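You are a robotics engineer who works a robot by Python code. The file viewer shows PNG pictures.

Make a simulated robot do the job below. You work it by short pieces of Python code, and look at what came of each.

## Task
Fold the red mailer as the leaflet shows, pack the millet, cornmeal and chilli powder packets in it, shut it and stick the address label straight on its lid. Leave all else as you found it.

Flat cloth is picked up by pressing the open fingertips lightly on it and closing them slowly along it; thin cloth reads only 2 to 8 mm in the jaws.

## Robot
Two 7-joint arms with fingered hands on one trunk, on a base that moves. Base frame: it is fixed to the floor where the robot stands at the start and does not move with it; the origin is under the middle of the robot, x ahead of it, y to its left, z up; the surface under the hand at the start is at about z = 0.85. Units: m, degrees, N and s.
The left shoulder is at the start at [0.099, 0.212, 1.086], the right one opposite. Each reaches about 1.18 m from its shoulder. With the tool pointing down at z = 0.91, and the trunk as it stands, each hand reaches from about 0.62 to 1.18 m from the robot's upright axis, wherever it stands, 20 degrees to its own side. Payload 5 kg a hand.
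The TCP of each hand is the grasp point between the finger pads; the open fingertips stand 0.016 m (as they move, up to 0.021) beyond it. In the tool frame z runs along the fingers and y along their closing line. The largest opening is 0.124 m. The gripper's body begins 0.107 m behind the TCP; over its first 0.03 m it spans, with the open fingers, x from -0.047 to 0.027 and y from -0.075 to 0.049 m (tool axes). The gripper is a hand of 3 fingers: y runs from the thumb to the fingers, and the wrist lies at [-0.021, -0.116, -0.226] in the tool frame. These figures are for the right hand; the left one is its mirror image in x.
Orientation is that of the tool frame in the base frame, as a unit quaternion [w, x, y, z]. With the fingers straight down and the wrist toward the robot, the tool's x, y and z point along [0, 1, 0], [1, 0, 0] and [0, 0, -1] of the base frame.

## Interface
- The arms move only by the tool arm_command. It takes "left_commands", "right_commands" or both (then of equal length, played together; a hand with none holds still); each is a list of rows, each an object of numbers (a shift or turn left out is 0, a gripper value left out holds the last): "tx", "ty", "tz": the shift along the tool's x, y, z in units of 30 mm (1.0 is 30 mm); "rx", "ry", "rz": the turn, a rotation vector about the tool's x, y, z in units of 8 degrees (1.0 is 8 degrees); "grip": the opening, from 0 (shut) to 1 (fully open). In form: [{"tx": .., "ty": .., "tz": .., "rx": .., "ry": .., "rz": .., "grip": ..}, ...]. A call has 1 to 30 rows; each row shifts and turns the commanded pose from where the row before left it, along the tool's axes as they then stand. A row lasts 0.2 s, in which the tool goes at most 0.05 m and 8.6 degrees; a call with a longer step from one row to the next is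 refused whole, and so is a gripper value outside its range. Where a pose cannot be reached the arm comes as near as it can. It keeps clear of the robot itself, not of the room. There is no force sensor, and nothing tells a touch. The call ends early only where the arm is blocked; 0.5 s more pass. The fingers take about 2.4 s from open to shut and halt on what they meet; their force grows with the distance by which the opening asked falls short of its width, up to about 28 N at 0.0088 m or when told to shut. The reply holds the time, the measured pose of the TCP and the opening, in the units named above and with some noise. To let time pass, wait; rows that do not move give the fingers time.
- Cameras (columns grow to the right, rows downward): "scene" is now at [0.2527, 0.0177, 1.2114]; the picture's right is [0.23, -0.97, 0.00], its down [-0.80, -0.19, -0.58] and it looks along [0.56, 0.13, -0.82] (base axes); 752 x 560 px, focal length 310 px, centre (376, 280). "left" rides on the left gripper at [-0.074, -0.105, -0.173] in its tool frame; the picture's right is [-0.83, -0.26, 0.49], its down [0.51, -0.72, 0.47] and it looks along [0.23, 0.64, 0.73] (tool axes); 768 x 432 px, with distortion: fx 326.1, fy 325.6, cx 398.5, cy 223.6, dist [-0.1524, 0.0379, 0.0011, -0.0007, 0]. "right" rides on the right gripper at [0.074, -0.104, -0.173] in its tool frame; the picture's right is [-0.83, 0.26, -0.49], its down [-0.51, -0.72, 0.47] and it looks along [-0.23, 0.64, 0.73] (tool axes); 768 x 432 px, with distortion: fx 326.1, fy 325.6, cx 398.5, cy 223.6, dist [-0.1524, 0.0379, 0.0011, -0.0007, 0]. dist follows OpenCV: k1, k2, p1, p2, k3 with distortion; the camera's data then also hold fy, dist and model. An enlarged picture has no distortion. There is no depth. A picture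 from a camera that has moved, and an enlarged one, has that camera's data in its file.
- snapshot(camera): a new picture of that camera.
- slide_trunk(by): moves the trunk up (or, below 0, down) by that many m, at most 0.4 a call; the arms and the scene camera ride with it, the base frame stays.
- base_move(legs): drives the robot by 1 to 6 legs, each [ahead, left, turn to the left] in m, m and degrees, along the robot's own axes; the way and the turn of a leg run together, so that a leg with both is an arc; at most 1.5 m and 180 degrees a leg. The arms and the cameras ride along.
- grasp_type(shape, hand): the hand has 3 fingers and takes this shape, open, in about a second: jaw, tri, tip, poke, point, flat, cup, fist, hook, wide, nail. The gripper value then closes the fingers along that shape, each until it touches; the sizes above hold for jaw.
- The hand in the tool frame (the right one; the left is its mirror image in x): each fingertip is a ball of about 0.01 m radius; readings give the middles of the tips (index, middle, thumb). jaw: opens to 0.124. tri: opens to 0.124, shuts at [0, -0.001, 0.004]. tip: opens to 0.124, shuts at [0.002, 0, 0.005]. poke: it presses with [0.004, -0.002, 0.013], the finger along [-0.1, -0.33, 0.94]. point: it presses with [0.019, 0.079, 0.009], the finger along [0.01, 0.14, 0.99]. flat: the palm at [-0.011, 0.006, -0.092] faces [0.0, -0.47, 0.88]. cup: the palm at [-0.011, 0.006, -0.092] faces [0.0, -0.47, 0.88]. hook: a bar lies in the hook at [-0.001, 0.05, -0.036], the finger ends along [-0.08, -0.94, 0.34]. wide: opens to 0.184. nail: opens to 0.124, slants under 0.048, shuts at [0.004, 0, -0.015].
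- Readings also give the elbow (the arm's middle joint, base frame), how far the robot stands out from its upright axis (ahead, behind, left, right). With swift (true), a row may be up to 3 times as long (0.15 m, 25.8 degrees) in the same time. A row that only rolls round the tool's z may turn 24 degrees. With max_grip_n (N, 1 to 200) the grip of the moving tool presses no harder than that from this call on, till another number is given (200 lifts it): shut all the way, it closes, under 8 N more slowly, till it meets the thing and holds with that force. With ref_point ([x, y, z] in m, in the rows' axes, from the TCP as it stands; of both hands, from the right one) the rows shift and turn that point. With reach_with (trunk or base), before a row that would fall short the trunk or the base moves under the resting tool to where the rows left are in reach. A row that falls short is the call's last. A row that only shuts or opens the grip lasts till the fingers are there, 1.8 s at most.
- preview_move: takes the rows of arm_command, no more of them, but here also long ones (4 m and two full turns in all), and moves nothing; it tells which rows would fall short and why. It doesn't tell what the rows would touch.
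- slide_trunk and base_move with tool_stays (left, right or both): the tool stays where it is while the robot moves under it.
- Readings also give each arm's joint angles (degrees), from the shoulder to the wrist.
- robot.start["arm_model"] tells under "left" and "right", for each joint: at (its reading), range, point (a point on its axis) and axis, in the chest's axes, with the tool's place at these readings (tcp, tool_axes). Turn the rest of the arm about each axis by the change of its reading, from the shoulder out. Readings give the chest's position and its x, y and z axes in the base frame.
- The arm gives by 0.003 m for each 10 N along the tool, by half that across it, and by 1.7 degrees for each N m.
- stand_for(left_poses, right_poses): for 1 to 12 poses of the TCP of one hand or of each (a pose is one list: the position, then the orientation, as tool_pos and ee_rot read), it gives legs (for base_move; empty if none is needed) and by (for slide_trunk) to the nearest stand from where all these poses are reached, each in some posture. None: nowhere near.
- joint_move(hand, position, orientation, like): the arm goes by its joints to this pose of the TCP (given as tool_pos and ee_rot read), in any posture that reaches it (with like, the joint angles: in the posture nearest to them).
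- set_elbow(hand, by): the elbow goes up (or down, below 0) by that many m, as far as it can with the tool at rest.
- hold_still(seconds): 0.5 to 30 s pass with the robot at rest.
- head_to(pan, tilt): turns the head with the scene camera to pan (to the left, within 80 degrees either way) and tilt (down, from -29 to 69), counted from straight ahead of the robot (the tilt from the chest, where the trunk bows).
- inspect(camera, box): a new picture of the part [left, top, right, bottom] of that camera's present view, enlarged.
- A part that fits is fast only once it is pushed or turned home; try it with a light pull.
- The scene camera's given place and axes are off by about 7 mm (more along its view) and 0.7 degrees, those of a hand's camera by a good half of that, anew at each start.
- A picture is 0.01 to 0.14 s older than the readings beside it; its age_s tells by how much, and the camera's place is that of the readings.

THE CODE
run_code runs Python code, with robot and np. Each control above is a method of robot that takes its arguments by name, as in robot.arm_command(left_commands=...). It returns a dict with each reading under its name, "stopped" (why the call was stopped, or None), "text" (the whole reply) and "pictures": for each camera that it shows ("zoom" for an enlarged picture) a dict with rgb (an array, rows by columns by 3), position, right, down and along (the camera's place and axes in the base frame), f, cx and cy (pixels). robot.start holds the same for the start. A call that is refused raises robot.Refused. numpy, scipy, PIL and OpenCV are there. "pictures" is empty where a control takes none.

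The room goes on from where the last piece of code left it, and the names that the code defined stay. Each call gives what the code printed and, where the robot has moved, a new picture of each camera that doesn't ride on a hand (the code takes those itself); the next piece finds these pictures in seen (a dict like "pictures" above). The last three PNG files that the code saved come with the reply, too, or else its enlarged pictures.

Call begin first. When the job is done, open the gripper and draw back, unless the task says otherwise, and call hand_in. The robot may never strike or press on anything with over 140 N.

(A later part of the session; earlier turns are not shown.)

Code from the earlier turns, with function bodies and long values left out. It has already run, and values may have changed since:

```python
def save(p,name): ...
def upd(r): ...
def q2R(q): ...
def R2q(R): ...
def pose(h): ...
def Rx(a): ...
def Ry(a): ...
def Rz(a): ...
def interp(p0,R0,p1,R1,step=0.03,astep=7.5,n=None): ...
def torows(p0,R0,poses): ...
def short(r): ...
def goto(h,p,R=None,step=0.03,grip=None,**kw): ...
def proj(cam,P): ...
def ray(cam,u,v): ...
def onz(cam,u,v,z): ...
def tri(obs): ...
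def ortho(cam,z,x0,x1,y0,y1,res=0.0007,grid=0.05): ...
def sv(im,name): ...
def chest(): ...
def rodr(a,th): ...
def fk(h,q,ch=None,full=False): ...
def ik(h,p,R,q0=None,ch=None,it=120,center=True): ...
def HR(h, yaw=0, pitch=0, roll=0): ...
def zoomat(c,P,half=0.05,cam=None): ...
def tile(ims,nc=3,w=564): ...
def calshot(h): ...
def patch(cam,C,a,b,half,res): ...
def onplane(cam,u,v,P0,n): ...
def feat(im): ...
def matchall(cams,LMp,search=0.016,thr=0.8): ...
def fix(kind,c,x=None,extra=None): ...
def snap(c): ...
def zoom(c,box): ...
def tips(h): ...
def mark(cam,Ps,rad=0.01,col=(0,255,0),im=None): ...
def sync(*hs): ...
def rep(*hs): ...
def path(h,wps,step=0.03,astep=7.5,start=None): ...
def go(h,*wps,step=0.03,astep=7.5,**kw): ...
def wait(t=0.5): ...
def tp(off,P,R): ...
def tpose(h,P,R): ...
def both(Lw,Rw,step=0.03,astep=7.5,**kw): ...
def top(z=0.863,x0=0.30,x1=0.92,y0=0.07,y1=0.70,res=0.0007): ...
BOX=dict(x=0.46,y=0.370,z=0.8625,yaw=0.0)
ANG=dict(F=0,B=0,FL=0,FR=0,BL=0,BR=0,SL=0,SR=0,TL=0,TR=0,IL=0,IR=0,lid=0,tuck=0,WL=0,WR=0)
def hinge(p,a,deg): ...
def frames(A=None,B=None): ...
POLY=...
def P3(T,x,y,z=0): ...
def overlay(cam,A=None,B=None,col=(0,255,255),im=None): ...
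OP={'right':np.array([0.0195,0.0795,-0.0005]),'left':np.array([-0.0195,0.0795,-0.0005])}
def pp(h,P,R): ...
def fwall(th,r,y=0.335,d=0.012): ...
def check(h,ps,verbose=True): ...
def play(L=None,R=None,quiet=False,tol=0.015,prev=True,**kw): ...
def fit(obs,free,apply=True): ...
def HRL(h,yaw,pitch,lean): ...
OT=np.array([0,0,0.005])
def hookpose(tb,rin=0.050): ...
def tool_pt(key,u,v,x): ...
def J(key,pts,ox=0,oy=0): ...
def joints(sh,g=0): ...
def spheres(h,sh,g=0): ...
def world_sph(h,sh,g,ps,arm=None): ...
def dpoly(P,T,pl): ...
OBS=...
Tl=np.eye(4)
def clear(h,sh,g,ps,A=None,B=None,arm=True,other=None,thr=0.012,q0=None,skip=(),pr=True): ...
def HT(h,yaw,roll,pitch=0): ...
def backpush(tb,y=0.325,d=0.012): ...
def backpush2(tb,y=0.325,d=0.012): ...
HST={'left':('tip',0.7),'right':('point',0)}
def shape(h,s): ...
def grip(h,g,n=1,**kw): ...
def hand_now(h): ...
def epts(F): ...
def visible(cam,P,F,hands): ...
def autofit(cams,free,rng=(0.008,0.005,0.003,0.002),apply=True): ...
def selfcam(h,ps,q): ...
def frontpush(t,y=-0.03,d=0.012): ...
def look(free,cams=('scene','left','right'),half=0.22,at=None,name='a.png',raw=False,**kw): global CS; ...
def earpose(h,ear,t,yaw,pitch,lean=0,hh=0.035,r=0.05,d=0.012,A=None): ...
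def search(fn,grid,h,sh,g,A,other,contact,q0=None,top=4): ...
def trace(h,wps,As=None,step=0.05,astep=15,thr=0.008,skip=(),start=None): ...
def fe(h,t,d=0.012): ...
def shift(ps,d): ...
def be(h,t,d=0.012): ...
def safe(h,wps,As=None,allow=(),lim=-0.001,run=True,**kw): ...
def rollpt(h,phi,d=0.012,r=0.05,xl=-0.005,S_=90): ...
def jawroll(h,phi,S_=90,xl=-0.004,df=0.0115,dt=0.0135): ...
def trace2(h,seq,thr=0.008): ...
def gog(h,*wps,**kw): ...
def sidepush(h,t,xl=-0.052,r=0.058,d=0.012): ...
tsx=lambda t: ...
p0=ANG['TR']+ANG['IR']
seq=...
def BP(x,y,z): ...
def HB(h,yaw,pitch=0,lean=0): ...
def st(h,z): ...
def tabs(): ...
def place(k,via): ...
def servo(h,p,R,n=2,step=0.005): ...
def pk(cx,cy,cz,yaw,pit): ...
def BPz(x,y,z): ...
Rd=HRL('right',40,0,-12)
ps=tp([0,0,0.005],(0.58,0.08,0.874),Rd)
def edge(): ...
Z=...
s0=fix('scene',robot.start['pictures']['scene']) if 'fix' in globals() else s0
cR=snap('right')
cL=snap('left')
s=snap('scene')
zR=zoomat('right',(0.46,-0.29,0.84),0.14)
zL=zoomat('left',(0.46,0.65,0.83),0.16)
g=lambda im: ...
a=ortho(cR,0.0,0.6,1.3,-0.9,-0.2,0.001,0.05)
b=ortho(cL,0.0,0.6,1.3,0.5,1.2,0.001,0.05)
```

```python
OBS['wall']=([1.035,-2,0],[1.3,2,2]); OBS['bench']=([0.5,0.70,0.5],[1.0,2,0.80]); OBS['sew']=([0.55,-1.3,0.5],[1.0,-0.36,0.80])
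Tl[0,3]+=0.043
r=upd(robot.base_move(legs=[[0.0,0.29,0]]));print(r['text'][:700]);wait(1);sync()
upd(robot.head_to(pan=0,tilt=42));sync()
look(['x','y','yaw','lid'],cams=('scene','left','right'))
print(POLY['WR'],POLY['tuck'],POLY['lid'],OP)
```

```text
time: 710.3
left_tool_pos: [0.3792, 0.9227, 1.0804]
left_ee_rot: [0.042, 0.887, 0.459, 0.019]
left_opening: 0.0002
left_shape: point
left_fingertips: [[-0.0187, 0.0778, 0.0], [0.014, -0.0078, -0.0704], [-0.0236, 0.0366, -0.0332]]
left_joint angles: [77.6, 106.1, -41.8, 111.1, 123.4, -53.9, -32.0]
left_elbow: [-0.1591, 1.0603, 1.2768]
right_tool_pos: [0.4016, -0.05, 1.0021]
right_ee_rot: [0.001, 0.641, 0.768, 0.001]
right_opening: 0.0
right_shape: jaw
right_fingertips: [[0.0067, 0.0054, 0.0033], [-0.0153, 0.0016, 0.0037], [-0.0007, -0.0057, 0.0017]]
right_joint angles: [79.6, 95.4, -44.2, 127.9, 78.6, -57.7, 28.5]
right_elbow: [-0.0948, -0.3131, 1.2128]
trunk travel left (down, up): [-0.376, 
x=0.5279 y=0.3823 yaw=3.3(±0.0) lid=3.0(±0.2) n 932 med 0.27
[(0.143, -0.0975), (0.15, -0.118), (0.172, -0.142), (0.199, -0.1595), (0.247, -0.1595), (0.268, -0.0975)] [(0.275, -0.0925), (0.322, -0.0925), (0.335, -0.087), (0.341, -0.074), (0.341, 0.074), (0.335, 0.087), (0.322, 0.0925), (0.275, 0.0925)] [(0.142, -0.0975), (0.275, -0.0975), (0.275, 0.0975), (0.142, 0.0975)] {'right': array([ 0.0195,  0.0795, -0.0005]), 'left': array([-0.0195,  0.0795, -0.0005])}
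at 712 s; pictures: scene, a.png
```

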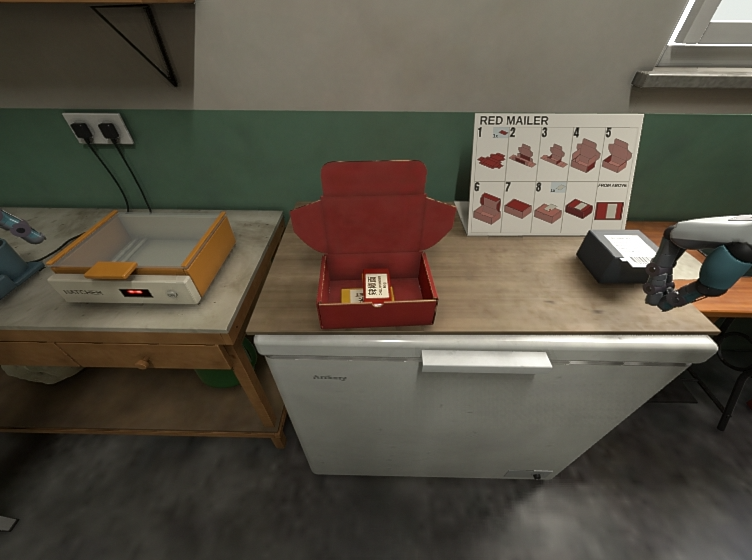

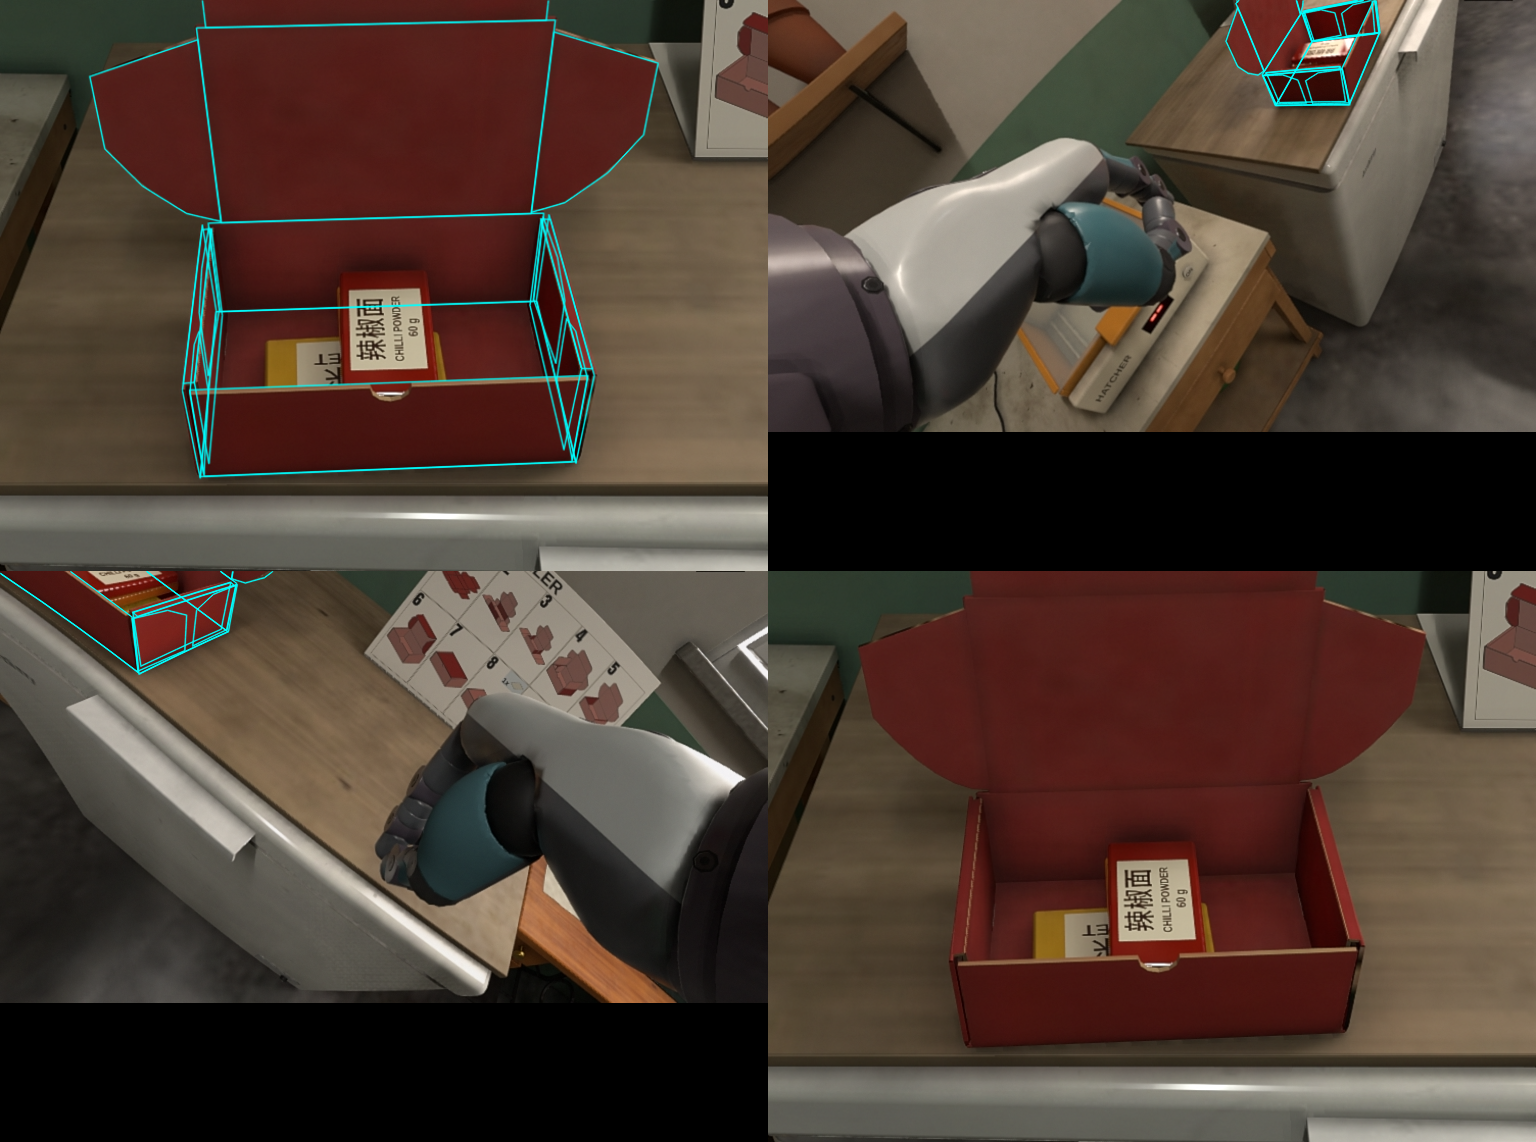

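```python
Rn=HB('right',25,45)
W=[((0.38,0.10,1.02),HB('right',25,25)),(BP(-0.12,0.0,0.06),Rn),(BP(-0.095,0.0,0.04),Rn)]
safe('right',W)
clear('right','jaw',0,(BP(-0.086,0,0.04),Rn))
p0=BP(-0.086+0.05,0.0,0.04);p1=BP(-0.13+0.05,0,0.05)
go('right',(p0,Rn),step=0.008)
go('right',(p1,Rn),(p1+[-0.04,-0.18,0.08],HB('right',25,25)))
BOX['x']+=0.05;BOX['y']+=0.003
look(['x','y','yaw','lid'],cams=('scene','right'),rng=(0.012,0.008,0.005,0.003,0.002))
def tuckpose(b,lead=0,s=0.043,y=-0.02,lid=None,h='right'):
    A={'tuck':b,'lid':ANG['lid'] if lid is None else lid};F=frames(A)
    tot=ANG['B']-90+A['lid']+b
    R=HB(h,0,tot+lead); return (tp([0,0,0.004],P3(F['tuck'],0.275+s,y,-0.0009),R),A)
seq=[((*tuckpose(b,l)[0],0.03),tuckpose(b,l)[1]) for b,l in((0,0),(20,5),(40,5),(60,5),(80,0),(100,-15))]
trace2('right',seq)
```

```text
trace right: marg0.0 ep0.0226 cam0.053 F/m2:-1@2 F/mdip:-1@2 F/mtip:4@2
Traceback (most recent call last):
  File "code106", line 3, in <module>
    safe('right',W)
    ~~~~^^^^^^^^^^^
  File "code52", line 5, in safe
    if bad: raise RuntimeError(f'not run: {bad}')
            ^^^^^^^^^^^^^^^^^^^^^^^^^^^^^^^^^^^^^
RuntimeError: not run: [(('F', 'm2'), np.float64(-0.0012850468052732732)), (('F', 'mdip'), np.float64(-0.0012850468052732732))]
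at 712 s; pictures: none, as the robot has not moved
```

```python
Rn=HB('right',80,10,15)
W=[((0.40,0.10,1.02),HB('right',50,5)),(BP(-0.125,0.0,0.10),Rn),(BP(-0.112,0.0,0.045),Rn)]
trace('right',W)
for X in(-0.105,-0.1,-0.095): clear('right','jaw',0,(BP(X,0,0.045),Rn))
def tuckpose(b,lead=0,s=0.043,y=-0.02,lid=None,h='right',B=None):
    A={'tuck':b,'lid':ANG['lid'] if lid is None else lid};F=frames(A,B)
    tot=ANG['B']-90+A['lid']+b
    R=HB(h,0,tot+lead); return (tp([0,0,0.004],P3(F['tuck'],0.275+s,y,-0.0009),R),A)
q=None
for b,l in((0,0),(20,5),(40,5),(60,5),(80,0),(100,-15)):
    B={'x':BOX['x']+0.05};ps,A=tuckpose(b,l,B=B);_,s=clear('right','jaw',0.03,ps,A,B,q0=q);q=s['q'];print('    ',round(selfcam('right',ps,q),3),s['el'])
```

```text
trace right: marg13.0 ep0 cam0.035 
   ep0.0 m18 q[84, 48, -57, 126, 74, -55, -22]  F/mtip:8 F/m2:8 F/mdip:8
   ep0.0 m19 q[84, 48, -57, 125, 74, -55, -22]  F/mtip:3 F/m2:3 F/mdip:3
   ep0.0 m19 q[84, 48, -57, 125, 75, -55, -23]  F/mtip:-2 F/m2:-2 F/mdip:-2 F/ttip:12
   ep0.0 m24 q[120, 29, -69, 95, 58, -91, 57]  tuck/mtip:-7 tuck/ttip:-5 tuck/itip:-3 tuck/t3:1 tuck/idip:2 tuck/mdip:3 tuck/i2:4 tuck/t2:7 tuck/m2:12
     0.039 [ 0.34 -0.03  1.19]
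   ep0.0 m30 q[118, 36, -76, 114, 33, -82, 72]  tuck/mtip:-7 tuck/ttip:-5 tuck/itip:-3 tuck/idip:1 tuck/i2:2 tuck/t3:2 tuck/mdip:3 tuck/t2:8 tuck/m2:10
     0.042 [ 0.31 -0.08  1.17]
   ep0.0 m21 q[112, 39, -80, 123, 5, -81, 81]  tuck/mtip:-7 tuck/ttip:-5 tuck/itip:-3 tuck/idip:1 tuck/i2:2 tuck/t3:2 tuck/mdip:3 tuck/t2:8 tuck/m2:10
     0.045 [ 0.29 -0.1   1.12]
   ep0.0 m20 q[101, 39, -82, 124, -27, -79, 88]  tuck/mtip:-7 tuck/ttip:-5 tuck/itip:-3 tuck/idip:1 tuck/i2:2 tuck/t3:2 tuck/mdip:3 tuck/t2:8 tuck/m2:10
     0.042 [ 0.27 -0.11  1.05]
   ep0.0 m24 q[92, 39, -81, 120, -52, -76, 94]  tuck/mtip:-7 tuck/ttip:-5 tuck/itip:-3 tuck/t3:1 tuck/idip:2 tuck/mdip:3 tuck/i2:4 tuck/t2:7 tuck/m2:12
     0.048 [ 0.25 -0.1   0.99]
   ep0.0 m27 q[86, 37, -78, 117, -62, -74, 97]  tuck/mtip:-7 tuck/ttip:-6 tuck/itip:-3 tuck/t3:-2 tuck/t2:1 tuck/idip:3 tuck/mdip:5 tuck/i2:7
     0.045 [ 0.23 -0.09  0.96]
at 712 s; pictures: none, as the robot has not moved
```

```python
safe('right',W)
p0=BP(-0.097+0.05,0.008,0.045);p1=BP(-0.125+0.05,0.008,0.06)
go('right',(BP(-0.105,0.008,0.045),Rn),(p0,Rn),step=0.008)
go('right',(p1,Rn),(p1+[-0.02,-0.2,0.08],HB('right',50,5)))
BOX['x']+=0.05;BOX['y']+=0.003
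look(['x','y','yaw','lid'],cams=('scene','right'),rng=(0.012,0.008,0.005,0.003,0.002))
```

```text
trace right: marg13.0 ep0 cam0.035 
right: p[0.4167 0.3772 0.9069] err_mm[ 0.6  1.4 -0.6] ang0.3 op0.0 marg17(j4) el[0.1794, -0.1635, 0.9792]
right: p[0.481  0.389  0.9066] err_mm[ 0.5  1.5 -0.9] ang0.3 op0.0 marg27(j4) el[0.2138, -0.1332, 0.9787]
right: p[0.4325 0.1864 1.002 ] err_mm[-0.1  0.5 -0.5] ang0.1 op0.0 marg18(j4) el[0.0952, -0.2566, 1.0806]
x=0.5781 y=0.3794 yaw=-1.7(±0.1) lid=3.6(±0.2) n 644 med 0.3
at 721 s; pictures: scene, a.png
```

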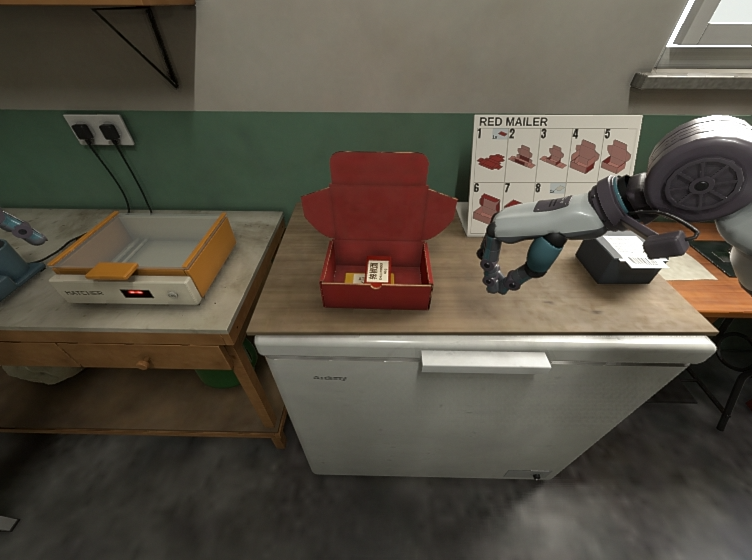

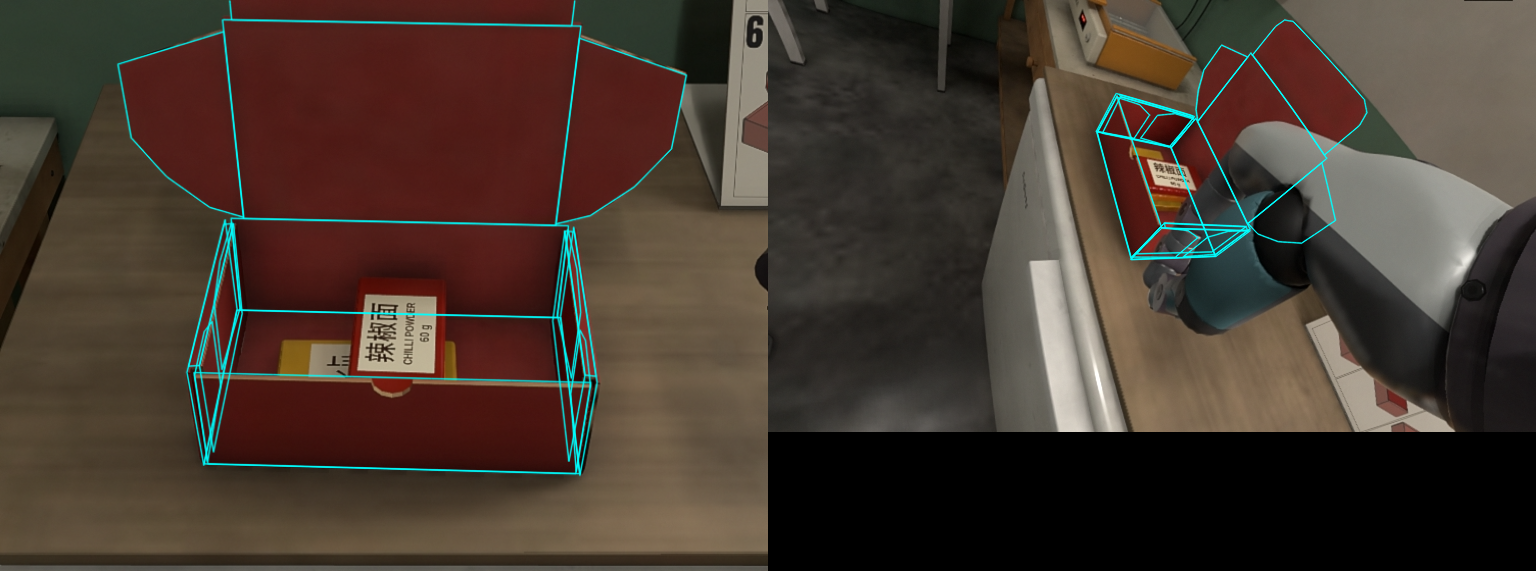

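```python
def wingpt(side,psi,r=0.042,hh=0.048,lid=None,off=0.0125):
    s=1 if side=='L' else -1
    A={'W'+side:psi,'lid':ANG['lid'] if lid is None else lid}
    return P3(frames(A)['W'+side],0.142+hh,s*(0.0975+r),-off),A
HST['right']=('point',0)
for yaw0,pit in((100,35),(100,20),(90,35)):
    print(yaw0,pit);q=None
    for psi in(-12,0,30,60,98):
        P,A=wingpt('R',psi);A['WR']=max(psi,0);R=HB('right',yaw0-max(psi,0)*0.3,pit);ps=pp('right',P,R)
        _,s=clear('right','point',0,ps,A,q0=q);q=s['q'];print('     cam',round(selfcam('right',ps,q),3))
HST['right']=('jaw',0)
for yaw,lean in((90,10),(70,10),(50,10)):
    Rh=HB('left',yaw,0,lean);ps=tp(OT,BP(0.002,0.003,0.042+0.011),Rh);_,s=clear('left','tip',0,ps,{'WR':100},thr=0.04);print('     cam',round(selfcam('left',ps,s['q']),3))
```

```text
100 35
   ep0.0 m20 q[98, 30, -47, 43, 126, -95, -87]  WR/itip:10 WR/idip:12
     cam -0.055
   ep0.0 m21 q[98, 32, -49, 46, 129, -94, -86]  WR/itip:1 WR/idip:3 WR/i2:4
     cam -0.05
   ep0.0 m34 q[88, 40, -43, 66, 127, -81, -76]  WR/itip:1 WR/idip:5 WR/i2:8
     cam -0.037
   ep0.0 m41 q[80, 45, -38, 81, 123, -68, -67]  WR/itip:0 WR/idip:7 WR/i2:11
     cam -0.015
   ep0.0 m49 q[73, 50, -37, 95, 115, -51, -55]  WR/itip:-0 WR/idip:7
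     cam 0.021
100 20
   ep0.0 m22 q[103, 33, -55, 50, 119, -93, -81]  WR/itip:10 WR/i2:11 WR/idip:11
     cam -0.055
   ep0.0 m24 q[104, 35, -59, 53, 123, -91, -81]  WR/itip:1 WR/i2:3 WR/idip:3 WR/i1:9
     cam -0.054
   ep0.0 m36 q[99, 44, -58, 70, 123, -79, -71]  WR/itip:1 WR/idip:4 WR/i2:6
     cam -0.033
   ep0.0 m45 q[95, 50, -56, 83, 119, -67, -59]  WR/itip:-0 WR/idip:5 WR/i2:8
     cam -0.006
   ep0.0 m47 q[93, 56, -57, 97, 110, -54, -43]  WR/itip:-1 WR/idip:5 WR/i2:9
     cam 0.031
90 35
   ep0.0 m32 q[90, 35, -40, 59, 122, -83, -77]  WR/i2:10 WR/idip:10 WR/itip:10
     cam -0.047
   ep0.0 m32 q[89, 37, -39, 61, 123, -83, -76]  WR/i2:1 WR/idip:1 WR/itip:1 WR/i1:11
     cam -0.032
   ep0.0 m43 q[80, 43, -36, 77, 121, -70, -67]  WR/itip:1 WR/idip:5 WR/i2:6
     cam -0.019
   ep0.0 m48 q[73, 49, -33, 91, 116, -57, -58]  WR/itip:0 WR/idip:6 WR/i2:10
     cam 0.016
   ep0.0 m40 q[69, 54, -36, 104, 104, -40, -41]  WR/itip:-0 WR/idip:7
     cam 0.039
   ep0.0 m40 q[94, 31, -56, 96, 84, -75, -41]  tuck/wrist:36 WR/m1:36
     cam -0.001
   ep0.0 m41 q[91, 33, -54, 103, 70, -70, -18]  lid/m1:39 lid/m2:39
     cam 0.029
   ep0.0 m35 q[88, 34, -54, 109, 55, -70, 7]  lid/m1:29 lid/m2:30 F/t1:36 F/t2:36 B/m1:39 B/m2:39
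     cam 0.039
at 721 s; pictures: none, as the robot has not moved
```

```python
upd(robot.base_move(legs=[[0.06,0,0]]));wait(1);sync()
shape('left','tip');grip('left',0,2,max_grip_n=200);shape('right','point');grip('right',0,1)
print(HST)
look(['x','y','yaw','lid'],cams=('scene','right'))
Rh=HB('left',70,0,8);ph=tp(OT,BP(0.002,0.003,0.042+0.011),Rh)[0]
WL_=[((0.50,0.62,1.08),HB('left',45,0,5)),(ph+[-0.02,0.02,0.09],Rh),(ph+[0,0,0.012],Rh)]
safe('left',WL_)
for dz in(0.002,-0.002,-0.005): go('left',(ph+[0,0,dz],Rh),step=0.004)
def wingR(h,psi,yaw0=88,pit=35,**k):
    P,A=wingpt('R' if h=='right' else 'L',psi,**k);A['WR' if h=='right' else 'WL']=max(psi,0)
    return pp(h,P,HB(h,yaw0-max(psi,0)*0.25,pit)),A
ps,A=wingR('right',-15)
Wr=[(ps[0]+[-0.08,-0.13,0.04],HB('right',70,25)),(ps[0]+[0,-0.07,0.02],ps[1]),ps]
trace('right',Wr)
seq=[wingR('right',p) for p in range(0,101,10)]
trace('right',[s[0] for s in seq],[s[1] for s in seq],start=ps)
```

```text
{'left': ('tip', 0), 'right': ('point', 0)}
x=0.5767 y=0.3786 yaw=-1.3(±0.1) lid=3.8(±0.3) n 687 med 0.27
trace left: marg18.0 ep0 cam0.032 
left: p[0.5791 0.379  0.9322] err_mm[ 1.  -2.6 -0.3] ang0.3 op0.0 marg32(j4) el[0.3155, 0.8464, 0.9781]
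left: p[0.5775 0.38   0.9233] err_mm[-0.6 -1.6  0.8] ang0.2 op0.0 marg32(j4) el[0.3088, 0.8443, 0.9727]
left: p[0.5791 0.3806 0.9217] err_mm[ 1.  -1.   3.2] ang0.4 op0.0 marg32(j4) el[0.3111, 0.8475, 0.9722]
left: p[0.5789 0.3806 0.9216] err_mm[ 0.8 -1.   6.1] ang0.5 op0.0 marg32(j4) el[0.3111, 0.8475, 0.9722]
trace right: marg24.0 ep0 cam-0.041 label/arm:3@2 printer/arm:8@2
trace right: marg33.0 ep0 cam-0.021 WR/itip:-0@10 WR/i2:1@0 WR/idip:1@0
at 740 s; pictures: scene, a.png
```

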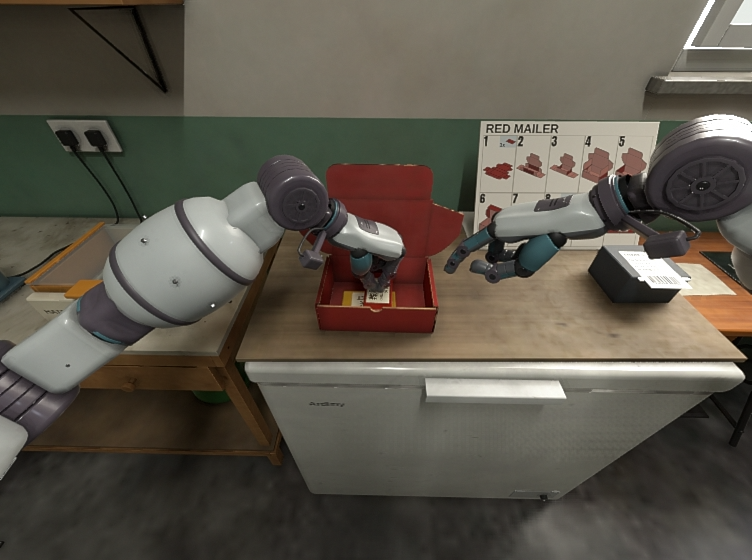

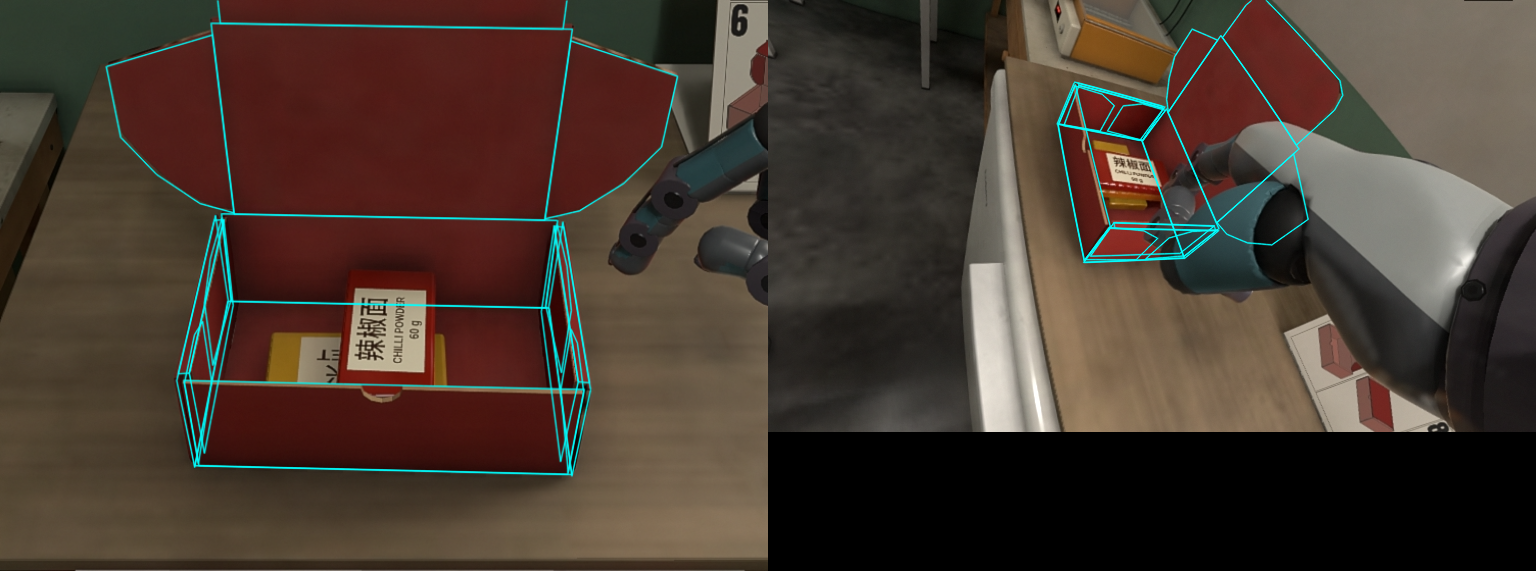

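```python
def wingR(h,psi,yaw0=70,pit=15,ln=-18,**k):
    P,A=wingpt('R' if h=='right' else 'L',psi,**k);A['WR' if h=='right' else 'WL']=max(psi,0);t=np.clip(psi,0,90)/90
    return pp(h,P,HB(h,yaw0-t*5,pit+5*t,ln*(1-t))),A
ps,A=wingR('right',-15)
Wr=[(ps[0]+[-0.08,-0.10,0.04],HB('right',65,10)),(ps[0]+[0,-0.06,0.02],ps[1]),ps]
trace('right',Wr,thr=0.03)
seq=[wingR('right',p) for p in range(0,101,10)]
trace('right',[s[0] for s in seq],[s[1] for s in seq],start=ps,thr=0.02);
```

```text
trace right: marg24.0 ep0 cam-0.002 WR/ttip:8@2 WR/itip:13@2 WR/idip:15@2 WR/i2:15@2 WR/t3:17@2 WR/i1:17@2 WR/t2:25@2
trace right: marg33.0 ep0 cam0.014 WR/itip:-1@10 WR/idip:4@0 WR/i2:4@0 WR/i1:7@0 WR/ttip:10@0
at 740 s; pictures: none, as the robot has not moved
```

```python
safe('right',Wr)
go('right',*[s[0] for s in seq[:6]],step=0.01,astep=4)
ANG['WR']=30;ANG['lid']=15
look(['lid','WR'],cams=('scene','right','left'),rng=(0.015,0.01,0.006,0.003,0.002))
```

```text
trace right: marg24.0 ep0 cam-0.002 WR/ttip:8@2
right: p[0.6505 0.1631 0.9661] err_mm[-2.1 -0.2  0.7] ang0.2 op0.1192 marg35(j6) el[0.2758, -0.1621, 1.0341]
right: p[0.606  0.1661 0.9592] err_mm[ 1.  -0.6  0.3] ang0.2 op0.0 marg43(j4) el[0.2016, -0.2155, 1.0275]
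lid=21.4(±0.2) WR=24.1(±0.4) n 788 med 0.5
at 744 s; pictures: scene, a.png
```

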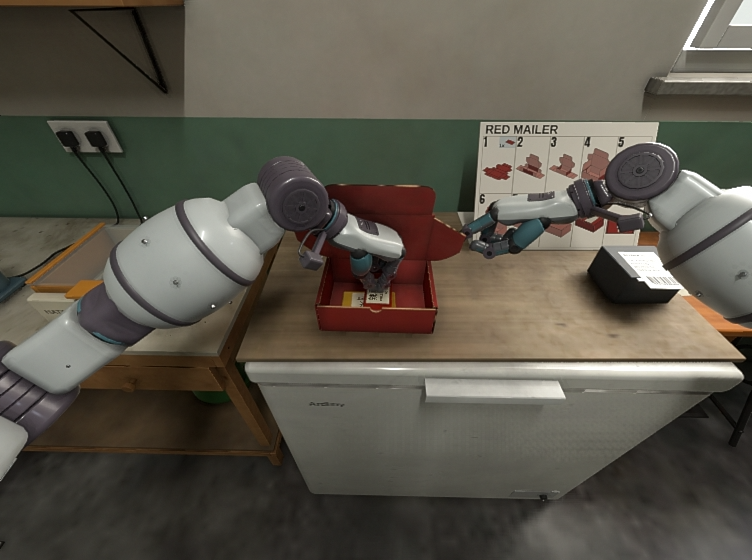

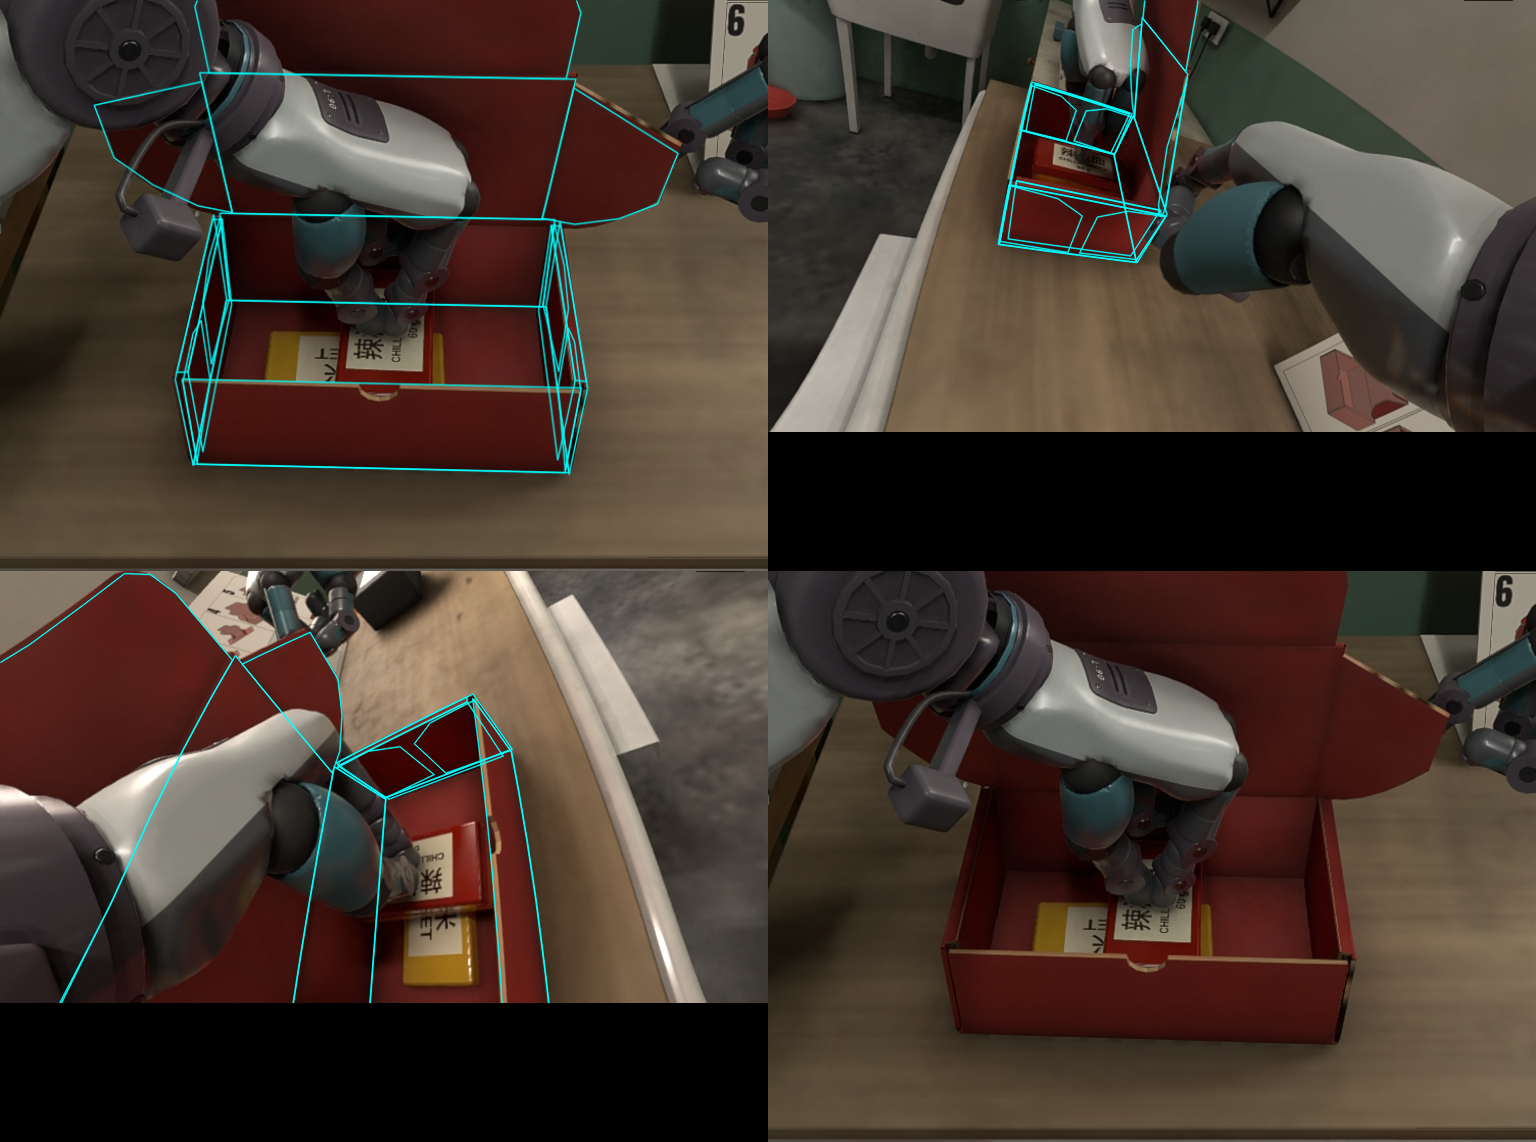

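```python
go('right',*[s[0] for s in seq[6:9]],step=0.01,astep=4)
ANG['WR']=62;ANG['lid']=20
look(['lid','WR'],cams=('scene','right','left'),rng=(0.015,0.01,0.006,0.003,0.002))
clear('left','tip',0,pose('left'),thr=0.02);
```

```text
right: p[0.5911 0.1828 0.9572] err_mm[ 0.2 -2.2  2.2] ang1.0 op0.1193 marg36(j4) el[0.1758, -0.2309, 1.023]
lid=27.4(±0.2) WR=40.4(±0.8) n 510 med 0.41
   ep0.0 m32 q[89, 37, -55, 112, 70, -71, -10]  tuck/flange:-9 lid/palm:1 tuck/palm:2 lid/m1:3 tuck/wrist:5 lid/flange:16
at 745 s; pictures: scene, a.png
```

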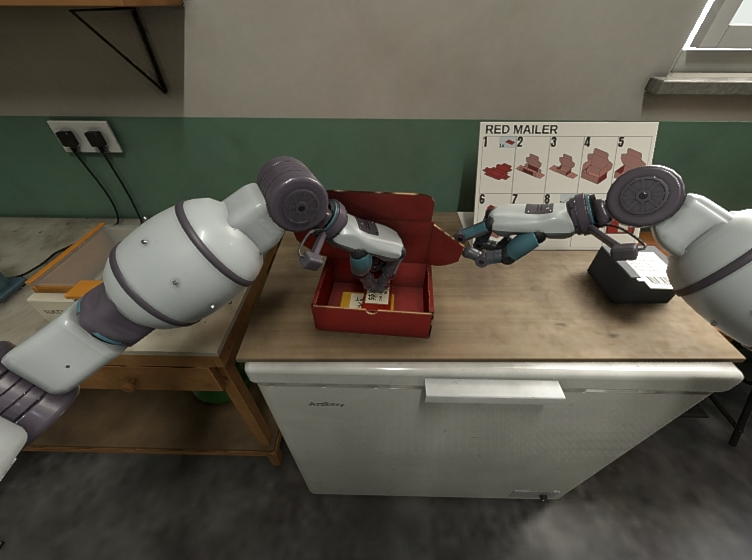

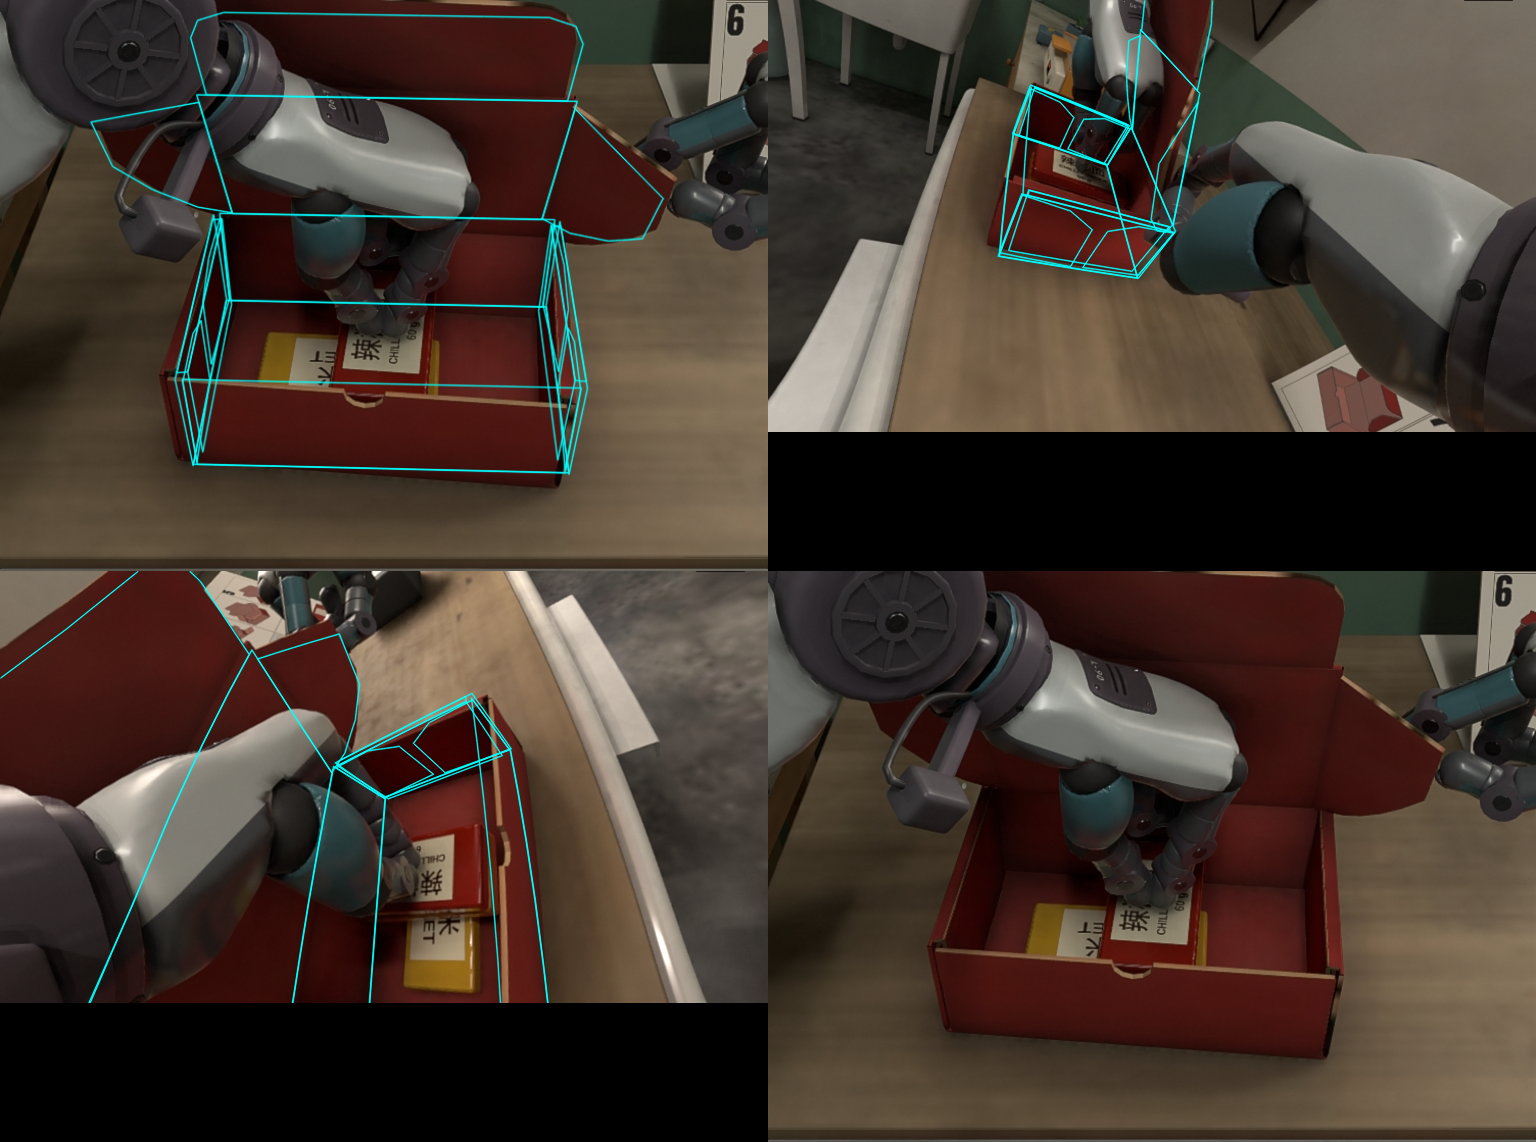

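```python
BOX['yaw']=-5;BOX['x']-=0.004;BOX['y']+=0.005;ANG['lid']=24
look(['x','y','yaw','lid','WR','tuck'],cams=('scene','right','left'),rng=(0.01,0.006,0.003,0.002),name='b.png')
clear('right','point',0,pose('right'),thr=0.015);clear('left','tip',0,pose('left'),thr=0.015)
F=frames();tp_=tips('right')[0];print('tip in wing',np.round(np.linalg.inv(F['WR'])@np.r_[tp_,1],4))
go('right',*[s[0] for s in seq[1:8][::-1]],step=0.012,astep=5)
ANG['lid']=8;ANG['WR']=15
look(['x','y','yaw','lid','WR','tuck'],cams=('scene','right','left'),rng=(0.015,0.01,0.006,0.003,0.002))
```

```text
x=0.5725 y=0.3834 yaw=-5.3(±0.1) lid=24.8(±0.2) WR=29.0(±0.6) tuck=-1.0(±1.2) n 807 med 0.35
   ep0.0 m36 q[78, 59, -41, 108, 100, -56, -29]  WR/itip:-4 WR/idip:1 WR/i2:3 WR/ttip:4 WR/t3:12 lid/itip:13 WR/i1:15
   ep0.0 m32 q[89, 37, -55, 112, 70, -71, -10]  tuck/flange:0 lid/palm:1 lid/m1:1 tuck/palm:5 tuck/wrist:9
tip in wing [ 0.1964 -0.1217 -0.0098  1.    ]
right: p[0.6322 0.1577 0.9648] err_mm[-2.1 -0.1  0.8] ang0.1 op0.1193 marg38(j6) el[0.254, -0.1824, 1.0355]
x=0.5720 y=0.3821 yaw=-4.9(±0.1) lid=17.2(±0.1) WR=8.3(±0.5) tuck=-4.1(±1.7) n 839 med 0.35
at 747 s; pictures: scene, b.png, a.png
```

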